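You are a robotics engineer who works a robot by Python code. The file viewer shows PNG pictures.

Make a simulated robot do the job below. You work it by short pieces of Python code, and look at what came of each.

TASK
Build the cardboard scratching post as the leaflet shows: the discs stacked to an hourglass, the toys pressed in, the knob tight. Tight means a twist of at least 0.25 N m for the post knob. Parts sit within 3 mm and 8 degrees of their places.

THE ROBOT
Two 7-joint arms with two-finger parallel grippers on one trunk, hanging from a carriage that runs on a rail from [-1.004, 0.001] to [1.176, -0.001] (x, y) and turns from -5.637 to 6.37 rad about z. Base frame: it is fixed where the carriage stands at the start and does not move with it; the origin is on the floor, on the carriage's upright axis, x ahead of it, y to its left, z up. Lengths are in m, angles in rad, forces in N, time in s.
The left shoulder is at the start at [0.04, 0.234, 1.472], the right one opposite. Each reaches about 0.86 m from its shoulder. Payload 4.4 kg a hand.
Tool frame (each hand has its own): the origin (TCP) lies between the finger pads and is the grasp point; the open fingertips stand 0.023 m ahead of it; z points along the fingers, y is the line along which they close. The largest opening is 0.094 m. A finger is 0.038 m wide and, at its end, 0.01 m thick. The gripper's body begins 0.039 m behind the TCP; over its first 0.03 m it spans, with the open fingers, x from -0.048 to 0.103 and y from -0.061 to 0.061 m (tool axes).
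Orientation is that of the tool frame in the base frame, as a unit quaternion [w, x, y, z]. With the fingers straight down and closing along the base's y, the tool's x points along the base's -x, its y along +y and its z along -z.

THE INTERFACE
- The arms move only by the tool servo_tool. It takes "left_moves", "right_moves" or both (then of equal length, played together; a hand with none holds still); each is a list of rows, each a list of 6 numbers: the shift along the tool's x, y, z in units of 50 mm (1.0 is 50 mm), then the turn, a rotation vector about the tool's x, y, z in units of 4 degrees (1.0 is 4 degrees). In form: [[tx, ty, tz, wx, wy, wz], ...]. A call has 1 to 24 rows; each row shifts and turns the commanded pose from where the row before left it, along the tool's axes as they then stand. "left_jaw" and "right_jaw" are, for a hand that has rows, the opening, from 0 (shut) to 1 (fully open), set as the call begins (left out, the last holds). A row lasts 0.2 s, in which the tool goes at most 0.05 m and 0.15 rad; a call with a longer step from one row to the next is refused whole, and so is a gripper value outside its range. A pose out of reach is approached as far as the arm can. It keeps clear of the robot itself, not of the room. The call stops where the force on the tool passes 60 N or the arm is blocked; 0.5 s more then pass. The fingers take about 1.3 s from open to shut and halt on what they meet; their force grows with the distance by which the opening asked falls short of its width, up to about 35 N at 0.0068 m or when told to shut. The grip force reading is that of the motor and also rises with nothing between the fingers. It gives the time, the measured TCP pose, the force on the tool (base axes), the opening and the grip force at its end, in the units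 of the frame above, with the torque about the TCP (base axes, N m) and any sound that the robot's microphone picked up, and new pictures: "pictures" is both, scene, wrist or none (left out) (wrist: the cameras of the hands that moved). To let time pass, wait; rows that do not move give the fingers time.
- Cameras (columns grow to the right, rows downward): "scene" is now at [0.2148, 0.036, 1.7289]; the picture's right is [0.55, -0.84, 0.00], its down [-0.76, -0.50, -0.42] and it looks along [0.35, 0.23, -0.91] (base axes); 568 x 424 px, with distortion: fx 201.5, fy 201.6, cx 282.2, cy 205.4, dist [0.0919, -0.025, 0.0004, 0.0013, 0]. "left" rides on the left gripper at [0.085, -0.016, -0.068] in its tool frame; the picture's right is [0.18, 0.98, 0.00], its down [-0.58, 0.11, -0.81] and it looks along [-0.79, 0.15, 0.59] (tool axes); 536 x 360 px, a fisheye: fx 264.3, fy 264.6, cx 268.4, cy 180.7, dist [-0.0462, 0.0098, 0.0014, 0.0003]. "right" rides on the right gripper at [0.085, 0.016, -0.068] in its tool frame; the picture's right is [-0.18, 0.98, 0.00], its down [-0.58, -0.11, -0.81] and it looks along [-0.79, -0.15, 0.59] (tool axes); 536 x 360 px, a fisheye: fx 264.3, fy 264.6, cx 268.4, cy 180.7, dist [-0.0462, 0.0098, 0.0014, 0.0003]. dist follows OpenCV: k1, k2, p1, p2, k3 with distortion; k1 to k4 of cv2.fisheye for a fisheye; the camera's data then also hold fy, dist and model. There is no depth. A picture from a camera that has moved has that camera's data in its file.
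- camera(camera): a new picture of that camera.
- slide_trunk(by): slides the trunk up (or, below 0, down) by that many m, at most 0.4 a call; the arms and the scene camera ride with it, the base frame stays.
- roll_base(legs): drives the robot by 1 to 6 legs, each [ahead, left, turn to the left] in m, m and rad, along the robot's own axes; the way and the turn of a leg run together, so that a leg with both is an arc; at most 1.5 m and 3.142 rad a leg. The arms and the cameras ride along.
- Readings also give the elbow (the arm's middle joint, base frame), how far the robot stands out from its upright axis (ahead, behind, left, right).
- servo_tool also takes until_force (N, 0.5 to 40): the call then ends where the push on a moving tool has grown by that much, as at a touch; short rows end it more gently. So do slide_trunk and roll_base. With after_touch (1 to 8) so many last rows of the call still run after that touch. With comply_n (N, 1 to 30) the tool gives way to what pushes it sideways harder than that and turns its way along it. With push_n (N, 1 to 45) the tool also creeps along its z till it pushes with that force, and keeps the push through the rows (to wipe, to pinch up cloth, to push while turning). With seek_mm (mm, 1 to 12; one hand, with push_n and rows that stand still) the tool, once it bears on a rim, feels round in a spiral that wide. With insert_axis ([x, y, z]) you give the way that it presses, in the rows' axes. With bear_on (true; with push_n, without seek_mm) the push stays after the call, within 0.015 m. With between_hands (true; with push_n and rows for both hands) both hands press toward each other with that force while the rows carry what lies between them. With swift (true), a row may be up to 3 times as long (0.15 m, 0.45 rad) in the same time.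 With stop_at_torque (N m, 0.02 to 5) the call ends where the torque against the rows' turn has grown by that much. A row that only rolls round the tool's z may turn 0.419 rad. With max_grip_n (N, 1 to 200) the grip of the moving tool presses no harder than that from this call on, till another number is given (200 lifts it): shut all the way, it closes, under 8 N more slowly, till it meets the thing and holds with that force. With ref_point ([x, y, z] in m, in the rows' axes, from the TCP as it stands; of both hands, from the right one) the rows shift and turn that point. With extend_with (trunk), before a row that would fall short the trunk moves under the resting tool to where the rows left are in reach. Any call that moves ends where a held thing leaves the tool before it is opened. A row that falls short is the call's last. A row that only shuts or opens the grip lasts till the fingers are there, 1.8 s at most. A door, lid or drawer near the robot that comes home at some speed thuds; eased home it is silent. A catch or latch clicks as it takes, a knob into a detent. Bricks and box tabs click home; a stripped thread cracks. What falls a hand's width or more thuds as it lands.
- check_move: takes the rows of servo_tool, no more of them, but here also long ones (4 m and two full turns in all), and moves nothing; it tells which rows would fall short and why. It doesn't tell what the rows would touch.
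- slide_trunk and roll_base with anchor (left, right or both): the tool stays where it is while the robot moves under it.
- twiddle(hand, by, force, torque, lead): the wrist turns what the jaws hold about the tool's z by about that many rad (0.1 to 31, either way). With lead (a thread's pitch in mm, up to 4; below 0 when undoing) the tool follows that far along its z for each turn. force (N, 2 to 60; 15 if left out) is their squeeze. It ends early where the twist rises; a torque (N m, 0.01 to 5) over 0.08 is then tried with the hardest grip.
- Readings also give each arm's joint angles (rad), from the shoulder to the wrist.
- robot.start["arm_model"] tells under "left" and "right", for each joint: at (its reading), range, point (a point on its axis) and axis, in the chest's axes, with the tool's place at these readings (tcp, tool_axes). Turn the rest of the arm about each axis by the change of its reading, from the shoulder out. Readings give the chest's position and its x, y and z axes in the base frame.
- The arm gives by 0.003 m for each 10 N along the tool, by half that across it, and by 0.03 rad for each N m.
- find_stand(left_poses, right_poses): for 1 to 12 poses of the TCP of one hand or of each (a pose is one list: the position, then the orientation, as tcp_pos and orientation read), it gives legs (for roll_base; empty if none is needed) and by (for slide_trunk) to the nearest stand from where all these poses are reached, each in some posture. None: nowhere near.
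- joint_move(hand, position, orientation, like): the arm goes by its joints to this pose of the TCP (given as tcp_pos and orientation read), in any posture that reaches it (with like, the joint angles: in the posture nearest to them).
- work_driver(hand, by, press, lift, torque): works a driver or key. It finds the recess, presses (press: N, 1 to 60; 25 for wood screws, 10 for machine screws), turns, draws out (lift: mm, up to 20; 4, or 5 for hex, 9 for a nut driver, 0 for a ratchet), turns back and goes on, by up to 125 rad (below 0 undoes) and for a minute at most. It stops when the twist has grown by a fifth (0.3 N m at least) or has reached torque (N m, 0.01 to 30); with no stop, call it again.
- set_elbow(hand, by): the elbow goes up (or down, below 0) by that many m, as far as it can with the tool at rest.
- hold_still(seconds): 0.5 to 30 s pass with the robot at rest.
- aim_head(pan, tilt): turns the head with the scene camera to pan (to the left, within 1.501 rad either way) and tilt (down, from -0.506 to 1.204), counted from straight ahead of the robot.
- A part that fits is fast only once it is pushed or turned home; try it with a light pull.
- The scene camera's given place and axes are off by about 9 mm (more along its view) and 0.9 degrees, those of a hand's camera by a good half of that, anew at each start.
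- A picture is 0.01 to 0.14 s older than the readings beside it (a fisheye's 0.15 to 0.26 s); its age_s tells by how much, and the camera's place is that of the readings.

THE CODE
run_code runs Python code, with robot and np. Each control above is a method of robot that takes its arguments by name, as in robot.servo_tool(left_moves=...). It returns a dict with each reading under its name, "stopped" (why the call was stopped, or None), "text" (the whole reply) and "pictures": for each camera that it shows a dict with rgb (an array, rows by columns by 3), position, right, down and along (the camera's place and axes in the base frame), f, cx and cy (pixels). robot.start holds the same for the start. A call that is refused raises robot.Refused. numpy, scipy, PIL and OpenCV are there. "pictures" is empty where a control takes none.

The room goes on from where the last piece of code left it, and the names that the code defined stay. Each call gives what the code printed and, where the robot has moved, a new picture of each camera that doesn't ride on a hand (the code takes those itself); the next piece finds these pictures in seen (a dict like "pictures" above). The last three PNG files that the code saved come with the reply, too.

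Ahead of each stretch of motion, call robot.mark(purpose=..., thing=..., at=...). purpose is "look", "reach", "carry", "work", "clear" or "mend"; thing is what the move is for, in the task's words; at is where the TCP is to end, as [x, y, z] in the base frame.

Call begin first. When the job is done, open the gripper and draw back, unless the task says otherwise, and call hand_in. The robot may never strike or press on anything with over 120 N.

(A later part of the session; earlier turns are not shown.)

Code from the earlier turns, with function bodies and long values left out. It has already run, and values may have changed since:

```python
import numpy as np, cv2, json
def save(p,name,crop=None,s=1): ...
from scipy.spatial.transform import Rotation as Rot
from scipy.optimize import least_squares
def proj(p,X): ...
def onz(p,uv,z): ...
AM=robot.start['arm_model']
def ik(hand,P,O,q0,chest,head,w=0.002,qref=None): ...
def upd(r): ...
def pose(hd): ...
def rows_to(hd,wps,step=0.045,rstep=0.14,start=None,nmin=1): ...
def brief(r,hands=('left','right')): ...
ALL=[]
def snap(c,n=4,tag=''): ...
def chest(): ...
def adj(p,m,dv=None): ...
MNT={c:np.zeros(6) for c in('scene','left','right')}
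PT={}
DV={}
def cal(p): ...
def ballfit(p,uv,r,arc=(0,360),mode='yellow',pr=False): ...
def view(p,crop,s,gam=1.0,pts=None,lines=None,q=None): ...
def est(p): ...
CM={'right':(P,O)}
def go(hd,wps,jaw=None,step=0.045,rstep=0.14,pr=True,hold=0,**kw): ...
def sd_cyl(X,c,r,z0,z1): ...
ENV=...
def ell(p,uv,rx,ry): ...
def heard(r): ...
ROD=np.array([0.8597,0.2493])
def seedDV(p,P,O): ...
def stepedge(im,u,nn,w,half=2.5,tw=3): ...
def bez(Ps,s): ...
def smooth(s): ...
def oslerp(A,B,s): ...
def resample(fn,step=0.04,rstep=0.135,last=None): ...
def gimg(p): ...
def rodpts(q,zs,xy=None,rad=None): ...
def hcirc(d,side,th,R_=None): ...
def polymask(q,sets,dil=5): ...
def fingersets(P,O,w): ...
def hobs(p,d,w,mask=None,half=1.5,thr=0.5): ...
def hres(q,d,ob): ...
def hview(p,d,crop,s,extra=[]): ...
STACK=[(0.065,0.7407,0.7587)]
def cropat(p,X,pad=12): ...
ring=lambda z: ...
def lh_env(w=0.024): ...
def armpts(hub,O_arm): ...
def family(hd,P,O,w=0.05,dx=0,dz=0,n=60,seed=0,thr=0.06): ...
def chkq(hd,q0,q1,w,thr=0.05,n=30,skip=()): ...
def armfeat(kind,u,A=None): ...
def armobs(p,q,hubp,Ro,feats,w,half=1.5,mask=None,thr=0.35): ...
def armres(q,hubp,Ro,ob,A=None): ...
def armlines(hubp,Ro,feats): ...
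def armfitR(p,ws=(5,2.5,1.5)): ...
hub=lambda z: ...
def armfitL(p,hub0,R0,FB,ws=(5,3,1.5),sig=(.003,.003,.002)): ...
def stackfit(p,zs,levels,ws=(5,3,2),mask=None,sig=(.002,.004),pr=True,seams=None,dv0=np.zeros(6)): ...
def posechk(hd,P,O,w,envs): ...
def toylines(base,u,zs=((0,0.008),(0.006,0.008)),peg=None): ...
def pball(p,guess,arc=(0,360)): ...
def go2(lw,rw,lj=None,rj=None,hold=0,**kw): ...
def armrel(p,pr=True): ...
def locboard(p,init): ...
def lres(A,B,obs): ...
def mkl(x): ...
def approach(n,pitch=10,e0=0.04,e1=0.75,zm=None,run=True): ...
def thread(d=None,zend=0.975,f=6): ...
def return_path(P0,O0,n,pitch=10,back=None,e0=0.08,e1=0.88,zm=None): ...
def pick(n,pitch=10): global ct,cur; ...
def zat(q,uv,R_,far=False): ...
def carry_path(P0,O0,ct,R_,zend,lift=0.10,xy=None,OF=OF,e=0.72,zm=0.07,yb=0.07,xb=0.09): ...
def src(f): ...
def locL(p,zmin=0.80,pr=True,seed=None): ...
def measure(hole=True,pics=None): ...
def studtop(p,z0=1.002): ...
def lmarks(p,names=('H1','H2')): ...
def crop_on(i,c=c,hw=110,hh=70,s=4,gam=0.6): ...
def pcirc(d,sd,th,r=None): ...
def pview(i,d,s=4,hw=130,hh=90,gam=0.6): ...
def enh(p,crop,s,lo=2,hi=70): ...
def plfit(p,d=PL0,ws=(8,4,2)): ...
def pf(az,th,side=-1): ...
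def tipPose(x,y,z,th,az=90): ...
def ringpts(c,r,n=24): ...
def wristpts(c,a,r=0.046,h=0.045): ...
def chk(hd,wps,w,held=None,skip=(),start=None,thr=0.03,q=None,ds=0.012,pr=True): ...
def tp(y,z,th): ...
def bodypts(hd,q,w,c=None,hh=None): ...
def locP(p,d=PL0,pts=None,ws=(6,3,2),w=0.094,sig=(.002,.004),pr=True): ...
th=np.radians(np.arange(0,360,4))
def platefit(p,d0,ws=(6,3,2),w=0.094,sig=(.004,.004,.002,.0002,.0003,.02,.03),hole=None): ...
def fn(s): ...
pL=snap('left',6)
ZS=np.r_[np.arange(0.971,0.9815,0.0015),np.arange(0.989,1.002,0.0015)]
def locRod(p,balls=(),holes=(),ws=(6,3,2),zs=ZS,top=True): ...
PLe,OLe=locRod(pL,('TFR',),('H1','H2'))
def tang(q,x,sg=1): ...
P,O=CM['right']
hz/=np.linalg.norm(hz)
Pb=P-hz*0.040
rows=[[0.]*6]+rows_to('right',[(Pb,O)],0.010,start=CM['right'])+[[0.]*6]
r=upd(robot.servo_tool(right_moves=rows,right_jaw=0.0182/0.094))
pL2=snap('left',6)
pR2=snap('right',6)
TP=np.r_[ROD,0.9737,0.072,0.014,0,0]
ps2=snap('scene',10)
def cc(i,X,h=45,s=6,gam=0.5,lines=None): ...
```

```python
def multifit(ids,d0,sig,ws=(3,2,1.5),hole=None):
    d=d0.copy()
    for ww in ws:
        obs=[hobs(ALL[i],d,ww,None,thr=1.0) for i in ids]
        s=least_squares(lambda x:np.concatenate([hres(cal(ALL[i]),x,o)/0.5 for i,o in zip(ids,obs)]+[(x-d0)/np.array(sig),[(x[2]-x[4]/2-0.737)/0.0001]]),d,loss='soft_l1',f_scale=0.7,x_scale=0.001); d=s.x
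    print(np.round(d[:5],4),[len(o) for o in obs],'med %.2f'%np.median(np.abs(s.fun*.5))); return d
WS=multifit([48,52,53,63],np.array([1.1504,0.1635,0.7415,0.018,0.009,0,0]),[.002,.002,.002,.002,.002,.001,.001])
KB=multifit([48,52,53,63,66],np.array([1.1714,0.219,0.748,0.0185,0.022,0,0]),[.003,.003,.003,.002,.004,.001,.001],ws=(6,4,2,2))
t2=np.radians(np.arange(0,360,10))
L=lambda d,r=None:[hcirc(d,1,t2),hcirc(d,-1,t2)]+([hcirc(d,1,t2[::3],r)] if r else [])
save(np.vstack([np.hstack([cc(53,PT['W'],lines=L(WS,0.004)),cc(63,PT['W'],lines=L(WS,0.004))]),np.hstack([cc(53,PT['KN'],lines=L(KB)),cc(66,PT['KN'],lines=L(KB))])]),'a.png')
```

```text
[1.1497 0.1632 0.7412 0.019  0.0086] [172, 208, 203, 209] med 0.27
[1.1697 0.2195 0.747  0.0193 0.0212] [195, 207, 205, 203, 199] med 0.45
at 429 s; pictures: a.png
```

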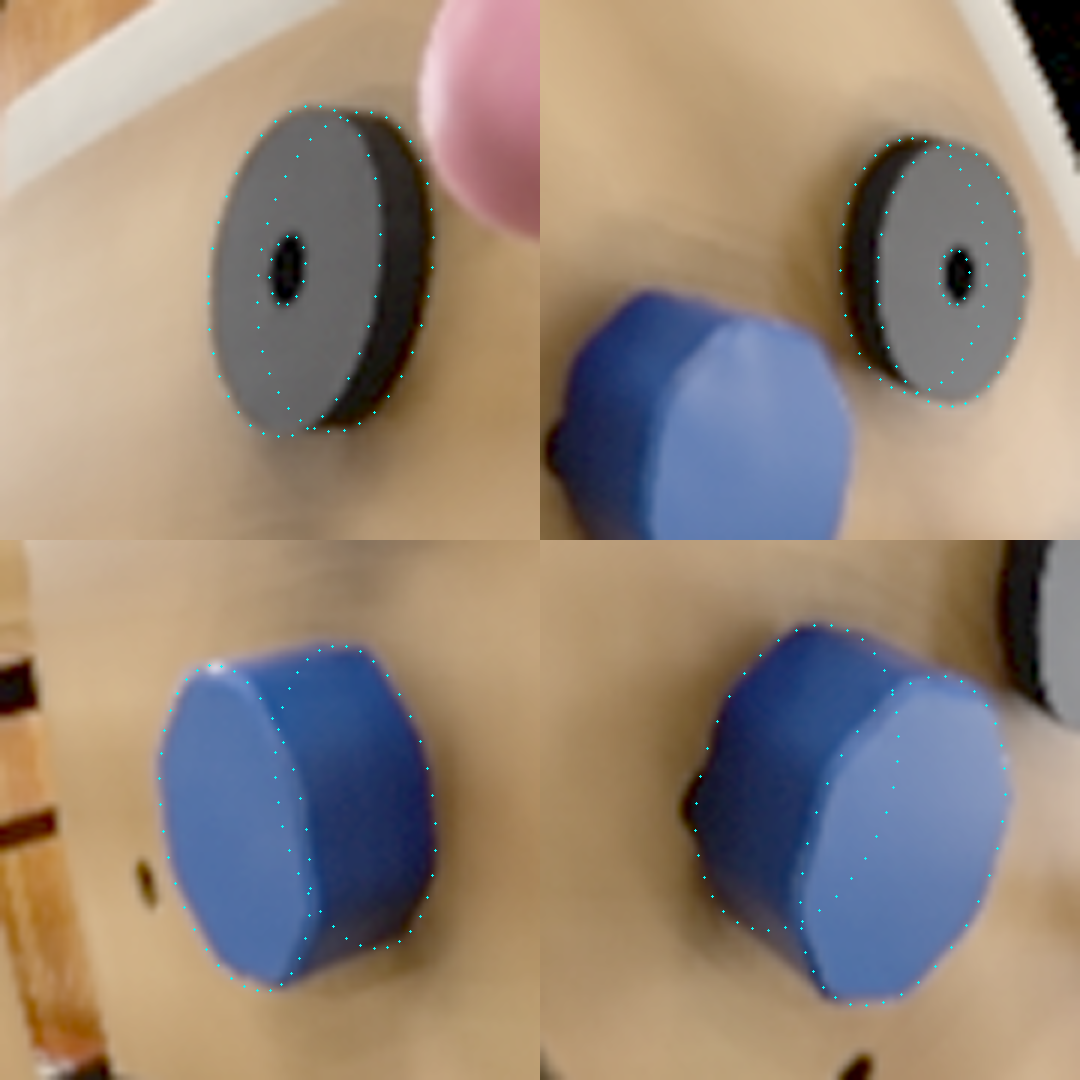

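```python
def dn(ax):
    a=np.radians(ax); x=np.array([np.cos(a),np.sin(a),0]); z=np.array([0,0,-1.]); return np.c_[x,np.cross(z,x),z]
def fam(hd,P,O,dz=0,n=40,dx=0):
    c,hh=chest(); c=c+[dx,0,dz]; lo,hi=np.array(AM[hd]['range']).T; rng=np.random.default_rng(0); out=[]
    for i in range(n):
        q,e,pts=ik(hd,P,O,lo+(hi-lo)*rng.random(7),c,hh,w=0.0003)
        if e<0.001 and not any(np.abs(q-o[0]).max()<0.25 for o in out): out.append((q,pts[3]))
    out.sort(key=lambda o:(np.sign(o[0][5]),o[0][2]))
    for q,e in out:
        m=np.minimum(q-lo,hi-q).min()
        if m>0.05: print('  ',np.round(q,2),'m %.2f'%m,'elb',np.round(e,2))
for dz in (0,0.1,0.2):
    print('dz',dz,'rod'); fam('right',np.r_[ROD,1.05],dn(-45),dz)
for dz in (0,0.1,0.2):
    print('dz',dz,'washer'); fam('right',np.r_[WS[:2],0.7615],dn(-70),dz)
```

```text
dz 0 rod
   [ 1.32 -0.05 -1.96  2.02  1.18 -1.35  1.36] m 0.36 elb [1.14 0.4  1.29]
   [ 0.96  0.04 -1.66  2.02  0.97 -1.73  1.15] m 0.28 elb [1.17 0.34 1.18]
   [ 1.67 -0.24 -2.22  2.02 -1.8   0.93 -1.64] m 0.16 elb [1.07 0.4  1.41]
   [ 1.15  0.01 -1.82  2.02 -2.06  1.54 -1.88] m 0.41 elb [1.16 0.38 1.24]
dz 0.1 rod
   [ 1.12 -0.04 -2.06  1.82  1.   -1.28  1.26] m 0.36 elb [1.14 0.37 1.32]
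   [ 0.59  0.09 -1.53  1.82  0.6  -1.73  0.83] m 0.28 elb [1.19 0.25 1.19]
   [ 0.32  0.04 -1.26  1.82  0.33 -1.87  0.54] m 0.13 elb [1.17 0.16 1.14]
   [-0.05 -0.17 -0.89  1.82 -0.15 -1.92  0.04] m 0.09 elb [1.1  0.04 1.13]
   [-0.23 -0.33 -0.72  1.82 -0.41 -1.84 -0.23] m 0.07 elb [ 1.04 -0.02  1.15]
   [ 1.32 -0.17 -2.26  1.82 -2.03  1.04 -1.74] m 0.23 elb [1.1  0.39 1.39]
   [ 0.9   0.05 -1.84  1.82 -2.29  1.49 -2.04] m 0.45 elb [1.17 0.33 1.26]
dz 0.2 rod
   [ 0.88 -0.02 -2.05  1.55  0.83 -1.21  1.09] m 0.38 elb [1.15 0.32 1.35]
   [ 0.63  0.06 -1.74  1.55  0.62 -1.41  0.86] m 0.46 elb [1.18 0.25 1.29]
   [ 0.42  0.07 -1.48  1.55  0.43 -1.52  0.65] m 0.47 elb [1.18 0.19 1.26]
   [-0.17 -0.25 -0.71  1.55 -0.3  -1.58 -0.11] m 0.16 elb [1.07 0.   1.24]
   [ 1.02 -0.11 -2.24  1.55 -2.19  1.06 -1.92] m 0.29 elb [1.12 0.34 1.39]
   [ 0.71  0.05 -1.83  1.55 -2.46  1.35 -2.21] m 0.41 elb [1.17 0.27 1.31]
dz 0 washer
   [ 0.8   0.56 -2.36  1.78  0.32 -0.89  1.67] m 0.20 elb [1.36 0.26 1.15]
   [ 0.57  0.69 -2.    1.78  0.33 -0.97  1.36] m 0.56 elb [1.4  0.19 1.13]
   [ 0.12  0.73 -1.38  1.78  0.28 -1.09  0.93] m 0.73 elb [1.41 0.08 1.1 ]
   [-0.14  0.65 -1.    1.78  0.23 -1.15  0.66] m 0.73 elb [1.39 0.01 1.08]
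   [-0.49  0.26 -0.35  1.78  0.05 -1.23  0.05] m 0.66 elb [ 1.26 -0.11  1.06]
   [-0.55 -0.15  0.05  1.78 -0.11 -1.22 -0.45] m 0.25 elb [ 1.12 -0.13  1.07]
   [ 0.64  0.66 -2.1   1.78 -2.81  0.95 -1.71] m 0.05 elb [1.39 0.21 1.14]
dz 0.1 washer
   [ 0.61  0.43 -2.28  1.34  0.34 -0.67  1.59] m 0.28 elb [1.32 0.22 1.2 ]
   [ 0.47  0.51 -2.02  1.34  0.34 -0.72  1.35] m 0.55 elb [1.34 0.18 1.19]
   [ 0.06  0.54 -1.31  1.34  0.27 -0.85  0.8 ] m 0.95 elb [1.35 0.06 1.16]
   [-0.12  0.47 -0.97  1.34  0.2  -0.89  0.54] m 0.87 elb [1.33 0.01 1.15]
   [-0.39  0.07 -0.2   1.34 -0.01 -0.95 -0.14] m 0.47 elb [ 1.2  -0.08  1.14]
   [-0.4  -0.12  0.07  1.34 -0.1  -0.93 -0.42] m 0.28 elb [ 1.14 -0.08  1.14]
   [ 0.61  0.43 -2.29  1.34 -2.8   0.66 -1.55] m 0.06 elb [1.32 0.22 1.2 ]
   [ 0.47  0.51 -2.02  1.34 -2.8   0.72 -1.8 ] m 0.06 elb [1.34 0.18 1.19]
dz 0.2 washer
   [ 0.38  0.16 -2.33  0.62  0.62 -0.29  1.36] m 0.24 elb [1.22 0.16 1.24]
   [ 0.05  0.2  -1.06  0.62  0.3  -0.48  0.43] m 0.58 elb [1.23 0.07 1.23]
   [-0.1   0.01 -0.21  0.62 -0.02 -0.52 -0.13] m 0.41 elb [1.18 0.03 1.22]
   [-0.1  -0.07  0.06  0.62 -0.13 -0.52 -0.32] m 0.33 elb [1.16 0.03 1.22]
   [ 0.03 -0.29  1.    0.62 -0.46 -0.43 -0.95] m 0.11 elb [1.1  0.07 1.23]
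   [ 0.41 -0.23  2.49  0.62 -0.47 -0.17 -2.36] m 0.07 elb [1.12 0.16 1.25]
   [ 0.38  0.16 -2.33  0.62 -2.52  0.29 -1.78] m 0.24 elb [1.22 0.16 1.24]
   [ 0.28  0.22 -1.91  0.62 -2.58  0.37 -2.12] m 0.28 elb [1.24 0.13 1.24]
   [ 0.11  0.23 -1.32  0.62 -2.75  0.46 -2.54] m 0.11 elb [1.24 0.09 1.23]
   [ 0.3  -0.31  1.99  0.62  2.52  0.26  1.41] m 0.09 elb [1.09 0.13 1.24]
at 429 s; pictures: none, as the robot has not moved
```

```python
ENV['knob']=lambda X:sd_cyl(X,KB[:2],0.020,0.737,0.759)
CM['left']=(PLe,OLe); lh_env(0.0244)
CM['right']=pose('right'); P0,O0=CM['right']; OW=dn(45); PWp=np.r_[WS[:2],0.796]
ctrl=[P0,P0+[0.05,-0.035,-0.01],np.r_[1.12,0.15,0.90],PWp+[0,0,0.035],PWp]
def fn(s):
    u=np.clip(s/0.92,0,1); return bez(ctrl,s),oslerp(O0,OW,0.3*smooth(u)+0.7*u)
wW=resample(fn,0.04,0.143); q1=chk('right',wW,0.05,thr=0.04)
q2=chk('right',[(np.r_[WS[:2],0.7615],OW)],0.05,start=wW[-1],q=q1)
rows=rows_to('right',wW,0.049,0.149,start=CM['right']); print(len(rows),robot.check_move(right_moves=rows)['text'][:200])
# carry with the trunk raised
_chest=chest
for dz in (0.10,0.14):
    chest=lambda dz=dz:(_chest()[0]+[0,0,dz],_chest()[1])
    Ps=np.r_[WS[:2],0.7615+dz]; PE=np.r_[ROD,1.045]; OE=dn(-40)
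    ctrl2=[Ps,Ps+[-0.02,0,0.07],np.r_[1.03,0.20,1.08],np.r_[0.90,0.24,1.085],PE]
    wK=resample(lambda s:(bez(ctrl2,s),oslerp(OW,OE,0.3*smooth(s)+0.7*s)),0.04,0.143)
    chk('right',wK,0.038,start=(Ps,OW),q=q2,thr=0.04)
chest=_chest
```

```text
12 wps; margin 0.31 (J4) minJ2 0.53 min|J6| 0.84 q [ 0.36  0.79 -1.68  1.91  0.32 -1.11 -0.87] elb [1.43 0.13 1.13] {'stack': '0.0265 finger @0', 'knob': '0.0205 finger @11', 'board': '0.0360 finger @11'}
1 wps; margin 0.61 (J4) minJ2 0.74 min|J6| 1.04 q [ 0.34  0.74 -1.68  1.78  0.31 -1.04 -0.88] elb [1.41 0.13 1.12] {'board': '0.0015 finger @0', 'knob': '0.0150 finger @0', 'table': '0.0215 finger @0'}
12 every row is in reach
11 wps; margin 0.09 (J6) minJ2 0.02 min|J6| 1.04 q [ 0.26  0.02 -1.2   1.81  0.26 -1.88  0.38] elb [1.16 0.14 1.14] {'rod': '0.0230 finger @10'}
11 wps; margin 0.20 (J6) minJ2 0.03 min|J6| 1.04 q [ 0.23  0.03 -1.21  1.71  0.23 -1.76  0.35] elb [1.16 0.13 1.17] {'rod': '0.0230 finger @10'}
at 429 s; pictures: scene
```

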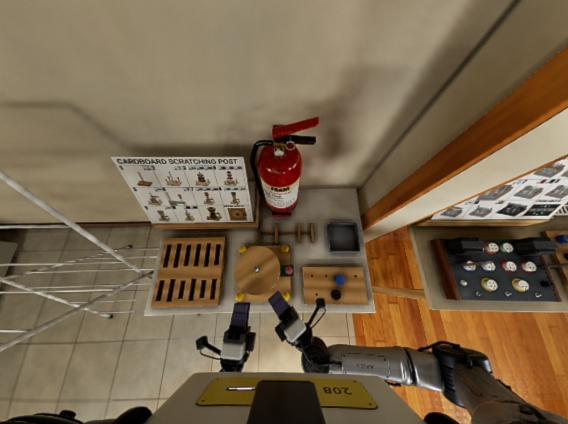

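```python
robot.mark(purpose='reach',thing='washer',at=list(map(float,np.r_[WS[:2],0.7615])))
r=go('right',wW,jaw=0.050,step=0.049,rstep=0.149,hold=1); print(heard(r))
p=snap('right',6); pW=p; seedDV(p,*CM['right']); q=cal(p)
print({k:np.round(proj(q,PT[k])) for k in ('H1','H2','H4','bFL','bBL','TFR')})
save(view(p,(0,0,536,360),2,0.6,lines=L(WS,0.004)+L(KB)),'a.png')
```

```text
t 432.0 stopped None
right [1.1514, 0.1652, 0.7963] [-0.002, 0.923, 0.384, -0.002] F [-0.4, -0.3, 0.1] M [0.03, 0.04, -0.02] w 0.0496 0.0 q [0.361, 0.796, -1.672, 1.909, 0.321, -1.107, -0.873] elb [1.4275, 0.1315, 1.1301]
  est [1.1497 0.1632 0.796 ]
[]
{'H1': array([126., 137.]), 'H2': array([146.,  75.]), 'H4': array([ 262., -115.]), 'bFL': array([226., 201.]), 'bBL': array([ 85., 149.]), 'TFR': array([164., 269.])}
at 432 s; pictures: scene, a.png
```

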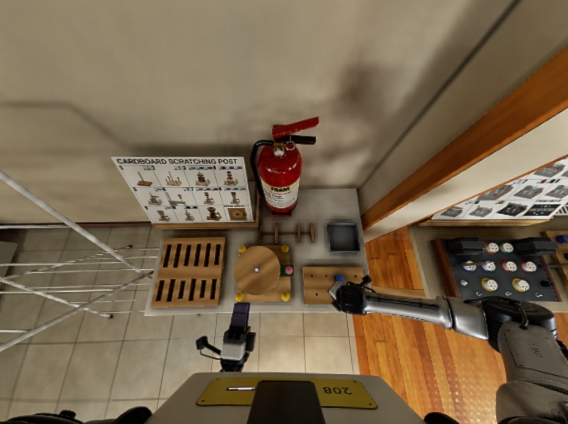

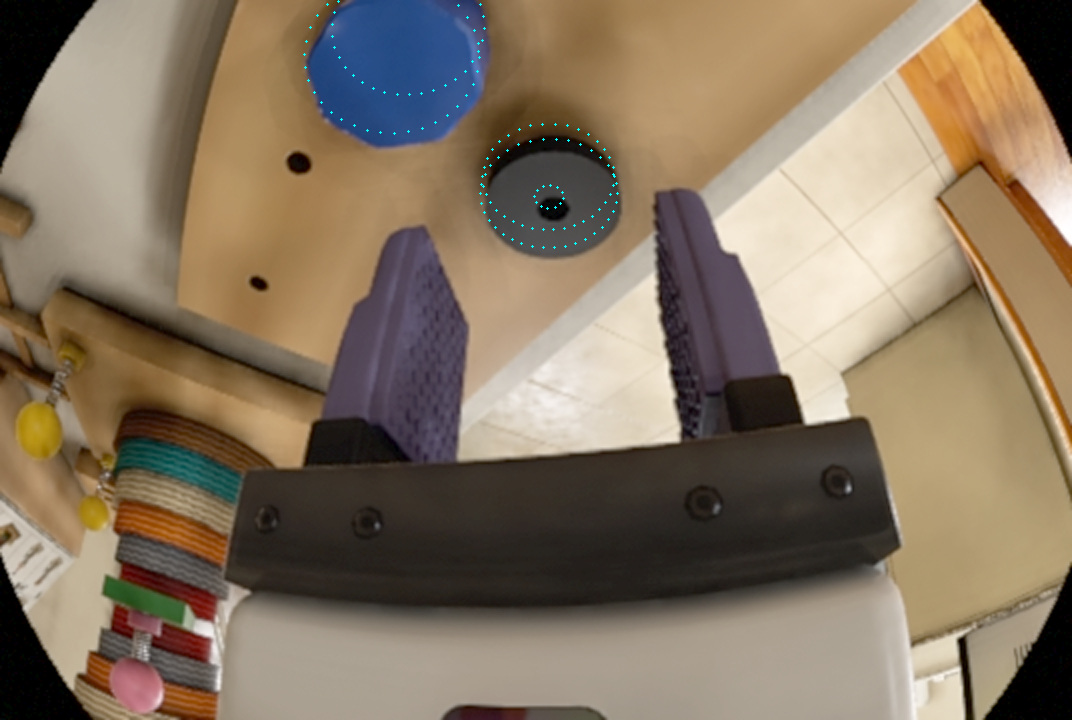

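```python
pts={'H1':ell(p,ell(p,np.array([129.,141.5]),5,4),5,4),'H2':ell(p,ell(p,np.array([149.,81.]),7,6),7,6),'TBR':ballfit(p,np.array([19.,215.]),12.5)[0],'bBL':np.array([89.2,152.3])}
P,O=locP(p,WS,pts,ws=(8,3,2),w=0.05); print(P,np.round((P-PWp)*1000,1),np.round(np.degrees(Rot.from_matrix(O@OW.T).as_rotvec()),2))
q=cal(p); hu=ell(p,ell(p,np.array([276.,104.]),9,7),9,7); print('hole',onz(q,hu,0.7456))
ALLi=p['id']; print(ALL[ALLi] is p)
W2=multifit([ALLi],WS,[.002,.002,.002,.001,.001,.001,.001]); K2=multifit([ALLi],KB,[.003,.003,.002,.0005,.0005,.001,.001],ws=(4,3))
save(view(p,(130,0,340,150),5,0.6,lines=L(W2,0.004)+L(K2)),'a.png')
```

```text
dv [ 0.6 -1.9 -2.   4.3 -0.  -6.7] 201 med 0.12 [ 0.1 -0.  -0.3 -0.6  0.2  0.7 -0.8 -0.4]
[1.1516 0.1653 0.7941] [ 1.9  2.1 -1.9] [ 0.47  0.29 -0.33]
hole [1.1498 0.1632 0.7456]
True
[1.1498 0.1633 0.7414 0.019  0.0087] [202] med 0.11
[1.1707 0.2194 0.7484 0.0188 0.0229] [122] med 0.63
at 432 s; pictures: a.png
```

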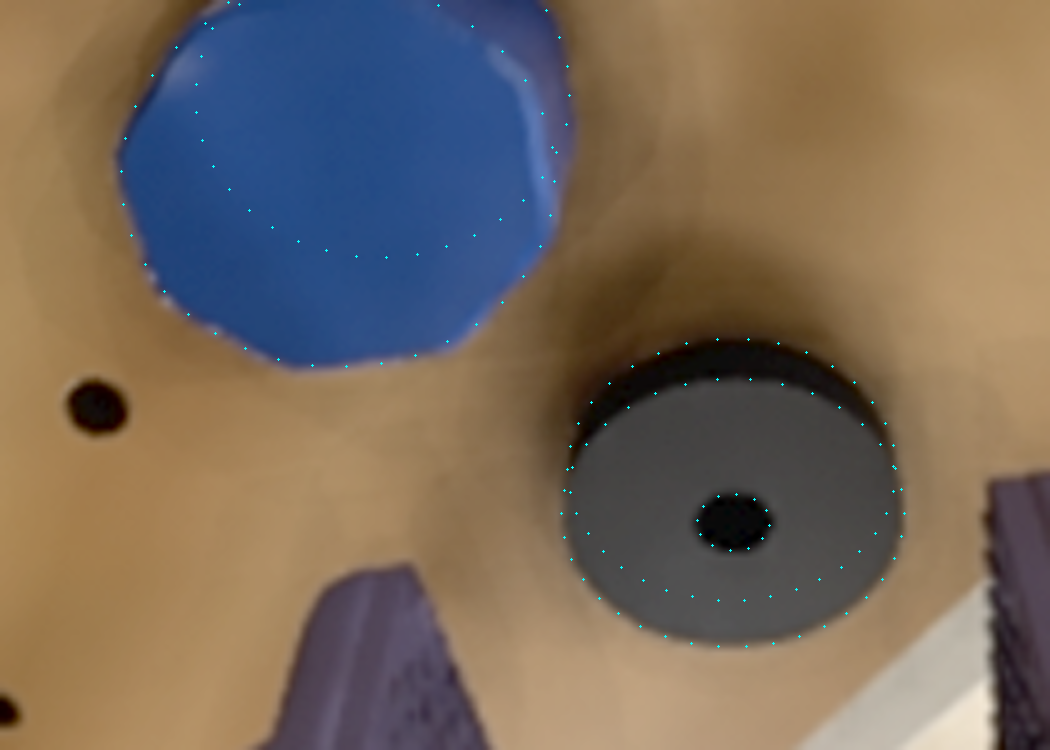

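```python
CM['right']=(P,O); G=np.r_[W2[:2],0.7620]
robot.mark(purpose='reach',thing='washer',at=list(map(float,G)))
r=go('right',[(G+[0,0,0.012],OW,0.02),(G,OW,0.012)])
if not r['stopped'] and np.linalg.norm(r['right_wrist_force'])<4:
    r=go('right',[],jaw=0.0,max_grip_n=18); print(heard(r))
p=snap('right',6); pW2=p; seedDV(p,*CM['right'])
save(view(p,(130,40,400,240),4,0.6,lines=L(W2,0.0042)),'a.png')
```

```text
t 433.0 stopped None
right [1.1472, 0.1648, 0.7648] [0.003, 0.922, 0.386, 0.0] F [0.4, -1.0, -1.2] M [-0.01, -0.01, -0.04] w 0.0496 0.1 q [0.358, 0.738, -1.696, 1.791, 0.319, -1.049, -0.876] elb [1.4114, 0.132, 1.1163]
  est [1.1498 0.1633 0.762 ]
t 434.0 stopped None
right [1.1489, 0.1634, 0.7653] [0.003, 0.922, 0.386, 0.0] F [0.4, 0.0, 0.4] M [-0.01, 0.01, 0.02] w 0.0372 16.5 q [0.356, 0.74, -1.696, 1.791, 0.319, -1.047, -0.876] elb [1.414, 0.1315, 1.1166]
  est [1.1498 0.1633 0.762 ]
[]
at 434 s; pictures: scene, a.png
```

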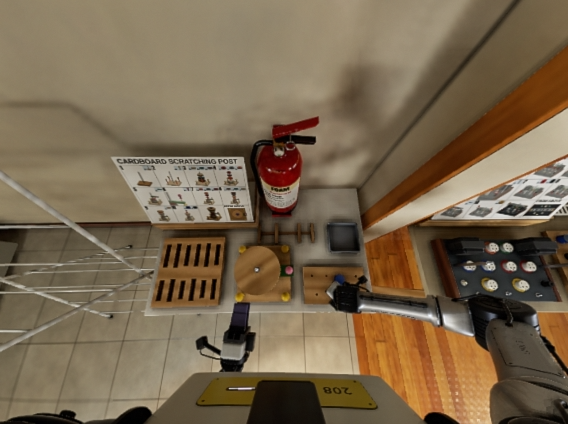

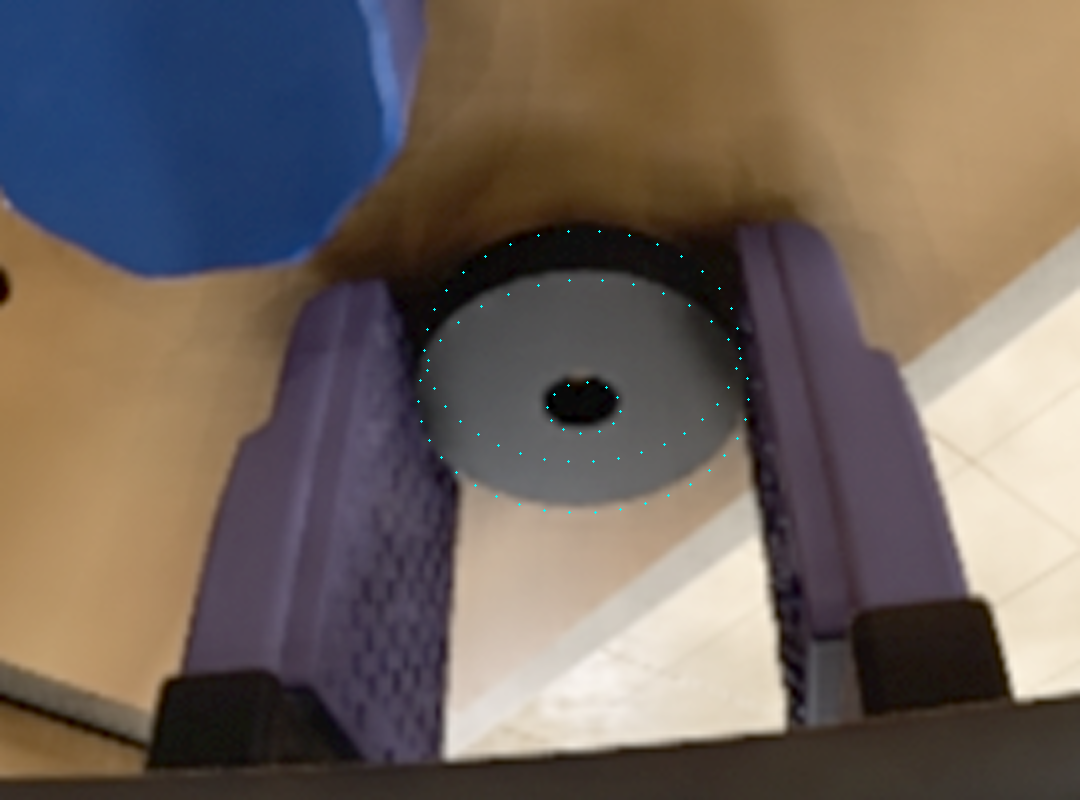

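```python
def inhand(p,d0,P,O,sig=(.002,.002,.002,.0002,.0002,.003,.003),hole=None,ws=(4,2,1.5),w=0.037,extra=None):
    q=cal(p); m=polymask(q,fingersets(P,O,w),0); d=d0.copy()
    for ww in ws:
        ob=[o for o in hobs(p,d,ww,m,thr=0.8) if abs(o[0])>0.9]
        def f(x):
            o=[hres(q,x,ob)/0.7,(x-d0)/np.array(sig)]
            if hole is not None: o.append(np.tile((proj(q,hcirc(x,1,0,1e-9)[0])-hole)/0.3,3))
            return np.concatenate(o)
        s=least_squares(f,d,loss='soft_l1',x_scale=0.001); d=s.x
    print('in tool',np.round(O.T@(d[:3]-P),4),np.round(d[3:5],4),len(ob),'med %.2f'%np.median(np.abs(s.fun[:len(ob)]*.7))); return d
P,O=CM['right']; d=inhand(p,W2,P,O); ctW=O.T@(d[:3]-P)
save(view(p,(210,70,340,180),7,0.5,lines=L(d,0.0042)),'a.png')
robot.mark(purpose='carry',thing='washer',at=list(map(float,P+[0,0,0.16])))
z0=chest()[0][2]; Pr0=pose('right')[0]
r=upd(robot.slide_trunk(by=0.16,anchor='left')); brief(r); print(heard(r), chest(), pose('right')[0]-Pr0)
```

```text
in tool [ 0.001  -0.0003  0.021 ] [0.0189 0.0088] 127 med 0.08
t 437.1 stopped None
left [0.8232, 0.1358, 0.9988] [0.039, 0.033, 0.706, 0.706] F [-1.1, 0.5, 0.8] M [0.01, 0.02, 0.01] w 0.0244 0.0 q [-0.496, 0.377, -0.935, 1.429, -2.182, -1.187, 0.789] elb [0.596, -0.1061, 1.2349]
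right [1.1481, 0.1634, 0.9246] [0.003, 0.922, 0.386, 0.0] F [0.1, 0.6, 0.2] M [-0.01, 0.0, 0.0] w 0.0372 16.2 q [0.36, 0.738, -1.702, 1.787, 0.321, -1.045, -0.874] elb [1.4141, 0.1351, 1.2773]
[] (array([ 0.9462, -0.0007,  1.5571]), np.float64(1.5571958053027264)) [-0.0008  0.      0.1593]
at 437 s; pictures: scene, a.png
```

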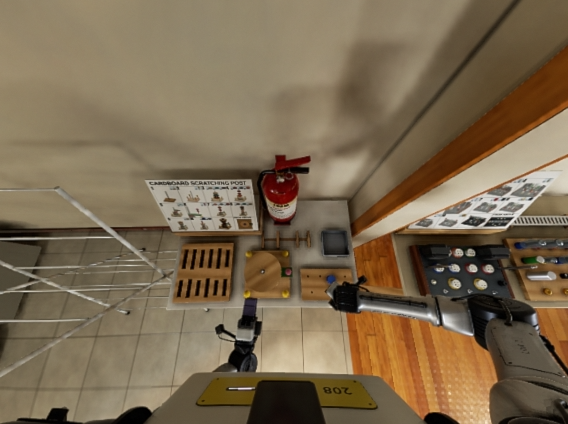

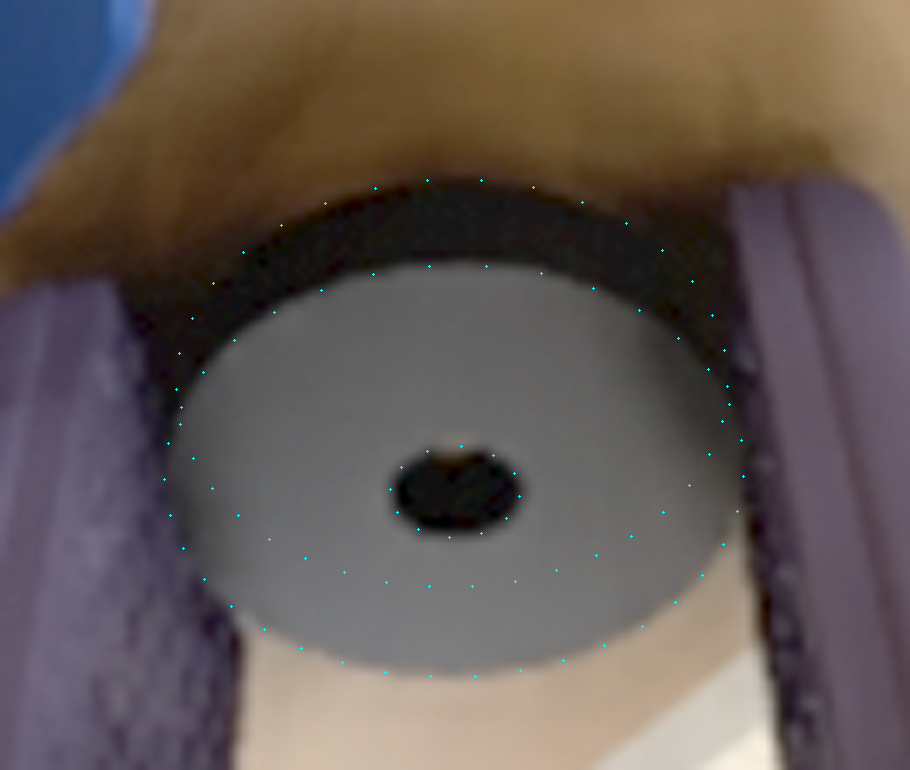

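```python
CM['right']=(CM['right'][0]+[0,0,0.16],OW); Ps=CM['right'][0]; OE=dn(-38); PE=np.r_[ROD,1.0208]-OE@ctW
ctrl2=[Ps,Ps+[-0.03,0.005,0.07],np.r_[1.03,0.20,1.075],np.r_[0.90,0.24,1.085],PE]
wK=resample(lambda s:(bez(ctrl2,s),oslerp(OW,OE,0.3*smooth(s)+0.7*s)),0.04,0.143)
hw=np.array([[0.019*np.cos(t),0.019*np.sin(t),0.0255,0] for t in np.arange(0,6.28,0.4)]+[[0,0,0.0255,0],[.009,0,.0255,0],[-.009,0,.0255,0],[0,.009,.0255,0],[0,-.009,.0255,0]])
chk('right',wK,0.038,hw,thr=0.05)
rows=rows_to('right',wK,0.049,0.149,start=CM['right']); t=robot.check_move(right_moves=rows)['text']; print(len(rows),t[:300])
if t.startswith('every row') and min(v[0] for v in chk.best.values())>0.008:
    robot.mark(purpose='carry',thing='washer',at=list(map(float,PE)))
    r=go('right',wK,step=0.049,rstep=0.149,hold=2); print(heard(r))
    pL3=snap('left',6); pR3=snap('right',6); seedDV(pR3,*CM['right']); DV[pL3['id']]=DV[pL['id']].copy()
    d0=np.r_[PE+OE@ctW,0.0189,0.0088,0,0]; TP=np.r_[ROD,0.974,0.072,0.014,0,0]
    save(view(pL3,(200,10,350,150),6,0.7,lines=L(d0,0.0042)+[rodpts(cal(pL3),ZS)]),'a.png'); save(view(pR3,(100,0,450,240),3,0.7,lines=L(d0,0.0042)+[rodpts(cal(pR3),ZS),hcirc(TP,1,th)]),'b.png')
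```

```text
11 wps; margin 0.27 (J6) minJ2 0.03 min|J6| 1.04 q [ 0.24  0.03 -1.23  1.64  0.23 -1.69  0.33] elb [1.16 0.13 1.19] {'rod': '0.0118 held @10', 'stack': '0.0353 held @10'}
11 every row is in reach
t 440.0 stopped None
right [0.8554, 0.2455, 1.0444] [0.003, 0.947, -0.321, 0.0] F [-0.4, -0.3, -0.3] M [0.02, -0.01, -0.01] w 0.0372 15.4 q [0.225, 0.023, -1.22, 1.649, 0.227, -1.705, 0.312] elb [1.1627, 0.1322, 1.1908]
  est [0.8588 0.2496 1.0418]
[]
at 440 s; pictures: scene, a.png, b.png
```

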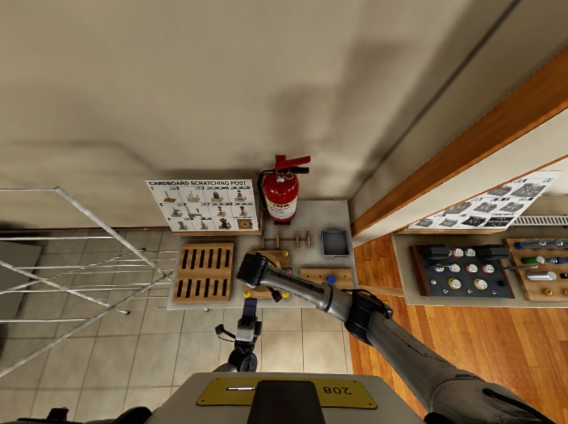

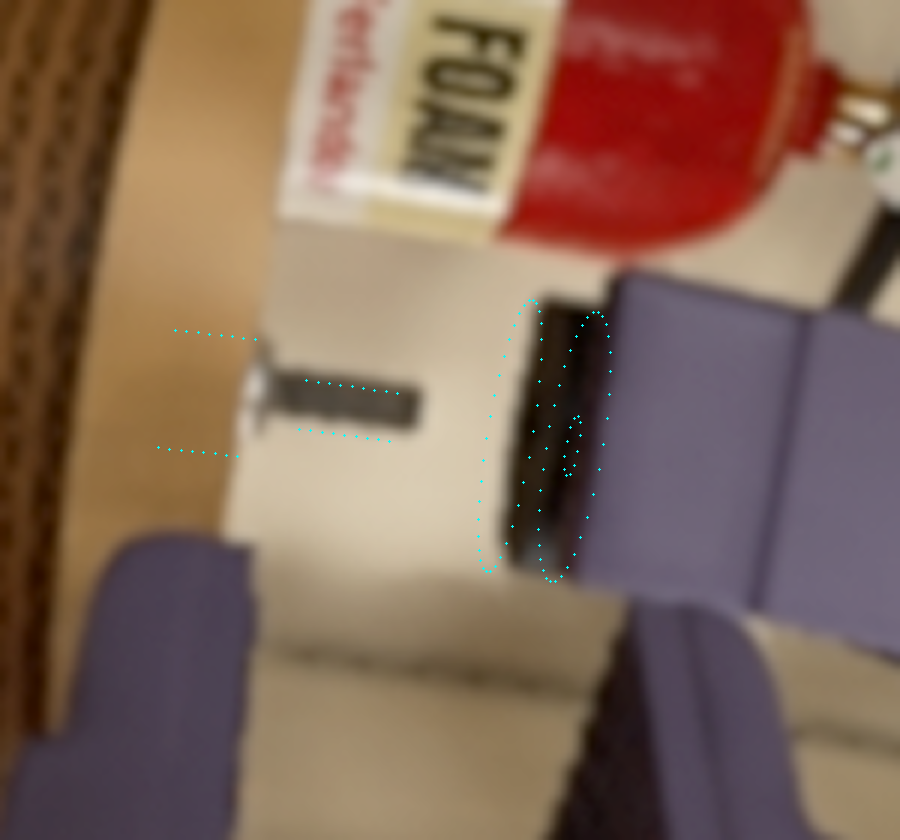

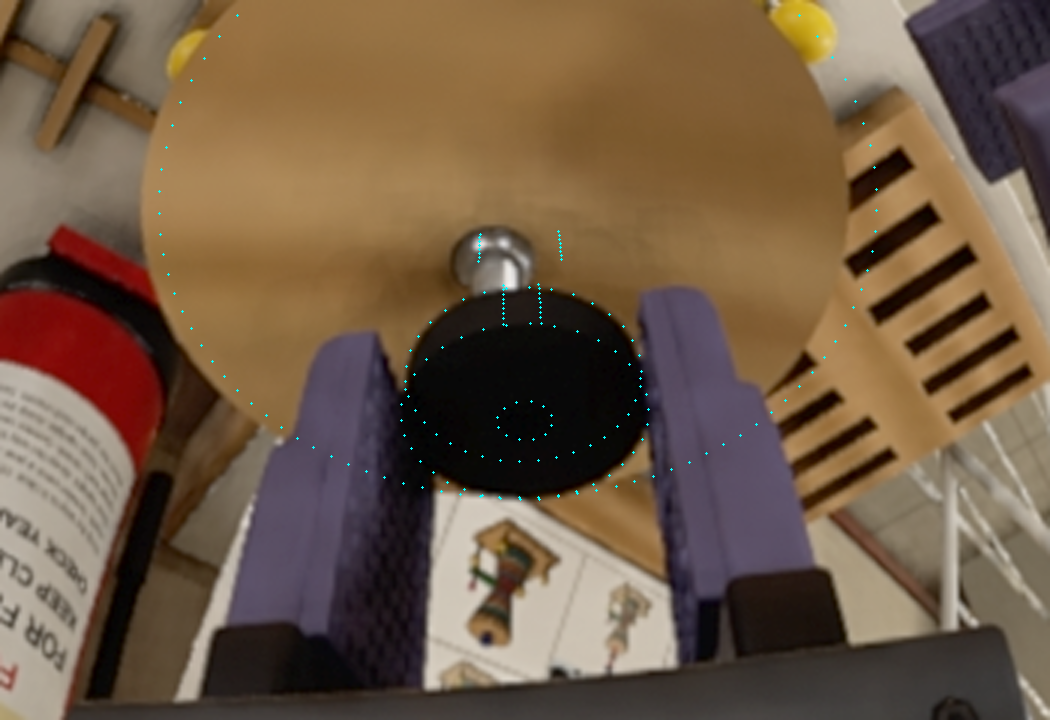

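```python
ZST=np.arange(0.989,1.002,0.0012)
def locLs(p,zs=ZST,top=True):
    return locRod(p,('TFR',),('H1','H2'),ws=(4,2.5,2),zs=zs,top=top)
PLe,OLe=locLs(pL3); print(PLe)
TP=np.r_[ROD,0.9742,0.0718,0.014,0,0]
def locTop(p,w=0.037,ws=(10,5,2.5,1.5),marks=None,dome=True):
    DV.setdefault(p['id'],np.zeros(6))
    for ww in ws:
        q=cal(p); P,O=est(p); m=polymask(q,fingersets(P,O,w),3); m[228:]=1; cv2.circle(m,(275,132),52,1,-1)
        ob=[o for o in hobs(p,TP,ww,m,thr=1.0) if o[0]==1]
        od=[]
        if dome and ww<=5:
            tt=np.arctan2(*(q['position'][:2]-ROD)[::-1])+np.radians(np.arange(-95,96,8)); D_=np.r_[ROD,0.9813,0.0084,0,0,0]
            uv=proj(q,hcirc(D_,0,tt)); t=proj(q,hcirc(D_,0,tt+.01))-uv; t/=np.linalg.norm(t,axis=1)[:,None]; nn=np.c_[-t[:,1],t[:,0]]; im=gimg(p)
            for i,u in enumerate(uv):
                e,g=stepedge(im,u,nn[i],min(ww,3),1.2,tw=1.5)
                if g>1: od.append((0,tt[i],e,nn[i]))
        def f(v):
            qq=adj(p,MNT[p['cam']],v[:6]); T_=TP.copy(); T_[:2]+=v[6:8]; T_[3]+=v[8]
            o=[hres(qq,T_,ob)/0.8,hres(qq,np.r_[ROD,0.9813,0.0084+v[9],0,0,0],od)/0.3 if od else [],v/np.array([.003]*3+[.004]*3+[.0004,.0004,.0003,.0004])]
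            if marks: o.append(((proj(qq,np.array([PT[k] for k in marks]))-np.array(list(marks.values())))/0.3).ravel())
            return np.concatenate(o)
        s=least_squares(f,np.r_[DV[p['id']],0,0,0,0],loss='soft_l1',f_scale=0.8,x_scale=0.001); DV[p['id']]=s.x[:6]
    print('dv',np.round(s.x*1000,1),len(ob),len(od),'med %.2f %.2f'%(np.median(np.abs(s.fun[:len(ob)]*.8)),np.median(np.abs(s.fun[len(ob):len(ob)+len(od)]*.3)) if od else 0),np.round(s.fun[len(ob)+len(od)+10:]*.3,1))
    return est(p)
mk_={'TFL':ballfit(pR3,np.array([367.5,10.]),11)[0],'e1':np.array([119.8,74.9])}
PRe,ORe=locTop(pR3,marks=mk_); print(PRe,np.degrees(Rot.from_matrix(ORe@OE.T).as_rotvec()))
dW=inhand(pR3,np.r_[PRe+ORe@ctW,0.0189,0.0088,-ORe[0,2],-ORe[1,2]],PRe,ORe,sig=(.001,.001,.001,.0001,.0001,.003,.003),ws=(2,1.5)); print('off',(dW[:2]-ROD)*1000,dW[2])
save(view(pL3,(200,10,350,150),6,0.7,lines=L(dW,0.0042)+[rodpts(cal(pL3),ZST)]),'a.png'); save(view(pR3,(130,0,410,200),3.8,0.7,lines=L(dW,0.0042)+[rodpts(cal(pR3),ZST),hcirc(TP,1,th),hcirc(np.r_[ROD,0.9813,0.0084,0,0,0],0,t2[::2])]),'b.png')
```

```text
rodfit dv [-1.7  0.4 -0.1 -1.9  2.7 -1.7  8.   3.1] 22 med 0.06 [ 0.1 -0.2 -0.2  0.3 -0.1  0.   0.   0. ]
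[0.8216 0.1354 0.9972]
dv [-1.3 -4.  -1.5  6.9 -5.  -6.6  0.3 -0.9 -0.2 -0.3] 35 22 med 0.22 0.30 [-0.5  0.1  0.  -0.1]
[0.8559 0.2432 1.0429] [ 0.1088 -0.2735  0.0838]
in tool [ 0.0006 -0.0004  0.0213] [0.0189 0.0088] 121 med 0.09
off [-3.0126 -6.1023] 1.02158339652851
at 440 s; pictures: a.png, b.png
```

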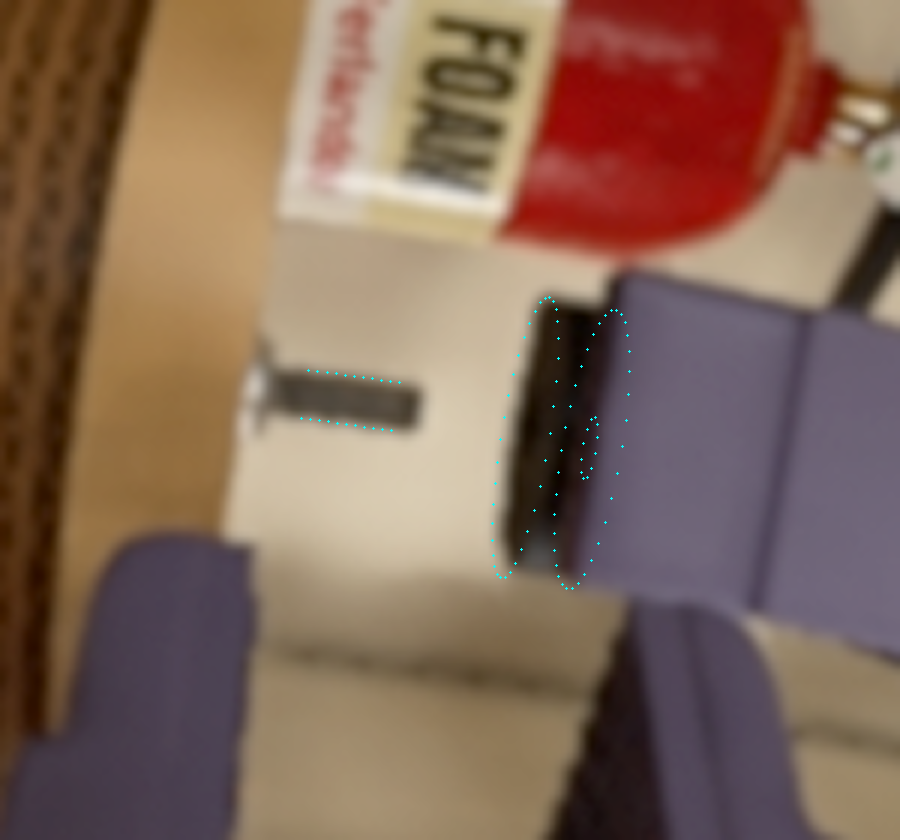

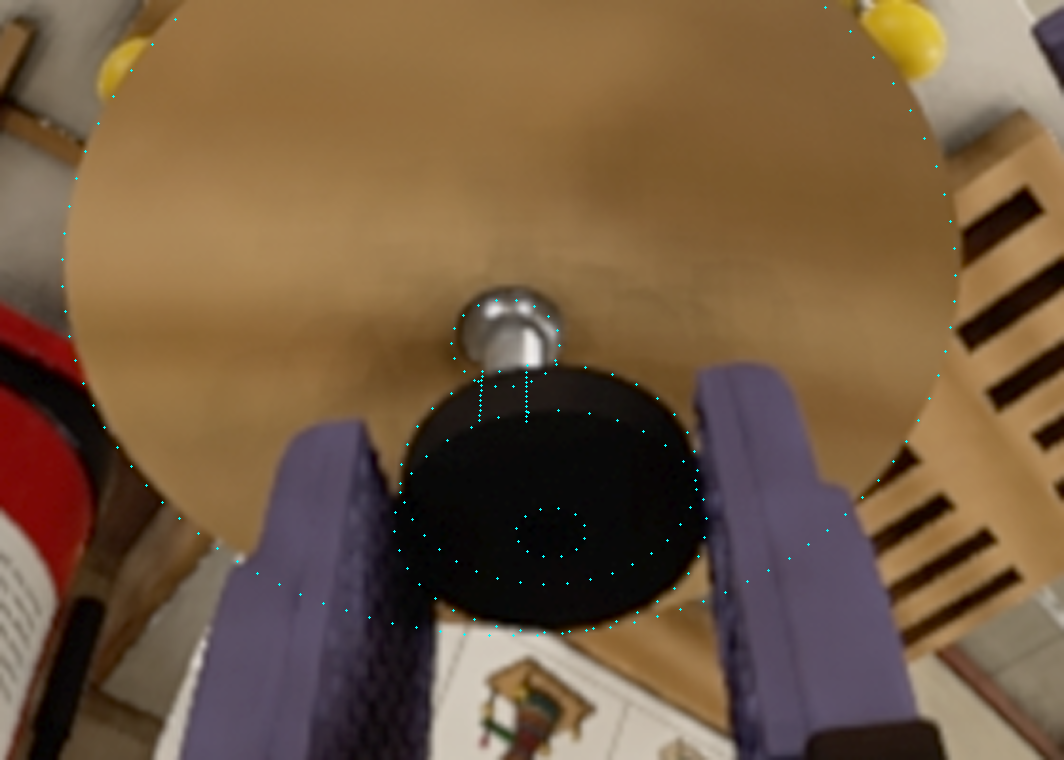

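```python
ctW=ORe.T@(dW[:3]-PRe)
DV[pR3['id']]=DV[pR3['id']]+0
def solve2(pLx,pRx,ct_,R_,T_,marks,w,hole_seed=None,ws=(4,2.5,1.5),dome=True,circ=None):
    qL=cal(pLx); imR=gimg(pRx)
    for ww in ws:
        q=cal(pRx); P,O=est(pRx); m=polymask(q,fingersets(P,O,w),3); m[228:]=1
        hd_=np.r_[P+O@ct_,R_,T_,-O[0,2],-O[1,2]]; hull=cv2.convexHull(proj(q,np.vstack([hcirc(hd_,1,t2,R_+.002),hcirc(hd_,-1,t2,R_+.002)])).astype(np.int32)); cv2.fillPoly(m,[hull],1)
        ob=[o for o in hobs(pRx,TP,ww,m,thr=1.0) if o[0]==1]
        od=[]; D_=circ if circ is not None else np.r_[ROD,0.9813,0.0084,0,0,0]
        tt=np.arctan2(*(q['position'][:2]-ROD)[::-1])+np.radians(np.arange(-100,101,7)); uv=proj(q,hcirc(D_,0,tt)); t=proj(q,hcirc(D_,0,tt+.01))-uv; t/=np.linalg.norm(t,axis=1)[:,None]; nn=np.c_[-t[:,1],t[:,0]]
        if hole_seed is not None and ww==ws[0]: uv=uv+hole_seed
        for i,u in enumerate(uv):
            if m[int(u[1]),int(u[0])]: continue
            e,g=stepedge(imR,u,nn[i],1.5 if circ is None else ww,1.2,tw=1.5)
            if g>0.8: od.append((0,tt[i],e,nn[i]))
        mLf=polymask(qL,fingersets(P,O,w)+fingersets(*est(pLx),0.0244),1)
        oL=[o for o in hobs(pLx,hd_,ww+1,mLf,thr=1.5)]
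        # far lower edge as seen from the left
        a0=np.arctan2(*(qL['position'][:2]-ROD)[::-1]); tf=a0+np.pi+np.radians(np.arange(-75,76,6)); uv=proj(qL,hcirc(hd_,-1,tf)); t=proj(qL,hcirc(hd_,-1,tf+.01))-uv; t/=np.linalg.norm(t,axis=1)[:,None]; n2=np.c_[-t[:,1],t[:,0]]; imL=gimg(pLx)
        oL=[o for o in oL if abs(o[0])<0.9]
        for i,u in enumerate(uv):
            e,g=stepedge(imL,u,n2[i],ww,1.5,tw=1.5)
            if g>1.5: oL.append((-1,tf[i],e,n2[i]))
        def f(v):
            qq=adj(pRx,MNT['right'],v[:6]); Tp=TP.copy(); Tp[:2]+=v[6:8]; Tp[3]+=v[8]; DD=D_.copy(); DD[3]+=v[9]; DD[:2]+=v[6:8]*0.3
            old=DV[pRx['id']]; DV[pRx['id']]=v[:6]; P_,O_=est(pRx); DV[pRx['id']]=old
            h=np.r_[P_+O_@ct_,R_+v[10],T_,-O_[0,2],-O_[1,2]]; h[2]+=v[11]
            o=[hres(qq,Tp,ob)/1.0,hres(qq,DD,od)/0.4 if od else [],hres(qL,h,oL)/0.6,v/np.array([.003]*3+[.004]*3+[.0004,.0004,.0003,.0004,.0003,.0005])]
            if marks: o.append(((proj(qq,np.array([PT[k] for k in marks]))-np.array(list(marks.values())))/0.3).ravel())
            f.h=h; return np.concatenate(o)
        s=least_squares(f,np.r_[DV[pRx['id']],0,0,0,0,0,0],loss='soft_l1',f_scale=0.8,x_scale=0.001); f(s.x); DV[pRx['id']]=s.x[:6]
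    a,b_,c3=len(ob),len(ob)+len(od),len(ob)+len(od)+len(oL)
    print('dv',np.round(s.x*1000,1),len(ob),len(od),len(oL),'med %.2f %.2f %.2f'%(np.median(np.abs(s.fun[:a])),np.median(np.abs(s.fun[a:b_]*.4)) if od else 0,np.median(np.abs(s.fun[b_:c3]*.6))),np.round(s.fun[c3+12:]*.3,1))
    h=f.h; print('off',np.round((h[:2]-ROD)*1000,2),'z %.4f'%h[2],'tilt',np.round(np.degrees(h[5:]),2)); solve2.od=od; solve2.oL=oL; return h
h=solve2(pL3,pR3,ctW,0.0189,0.0088,mk_,0.037,hole_seed=np.array([1.3,-3.2]))
save(view(pL3,(230,40,330,130),9,0.7,lines=L(h,0.0042)+[rodpts(cal(pL3),ZST)]),'a.png'); save(view(pR3,(225,60,325,175),9,0.7,lines=L(h,0.0042)+[rodpts(cal(pR3),np.arange(0.985,0.992,0.001)),hcirc(np.r_[ROD,0.9813,0.0084,0,0,0],0,t2[::2])]),'b.png')
```

```text
dv [-1.  -1.6  0.8  0.3 -6.  -4.   0.5 -0.1  0.7  0.4 -0.5 -0.3] 30 18 52 med 0.17 0.07 0.16 [-0.8 -0.   0.  -0.3]
off [-2.77 -4.53] z 1.0232 tilt [-0.33  0.27]
at 440 s; pictures: a.png, b.png
```

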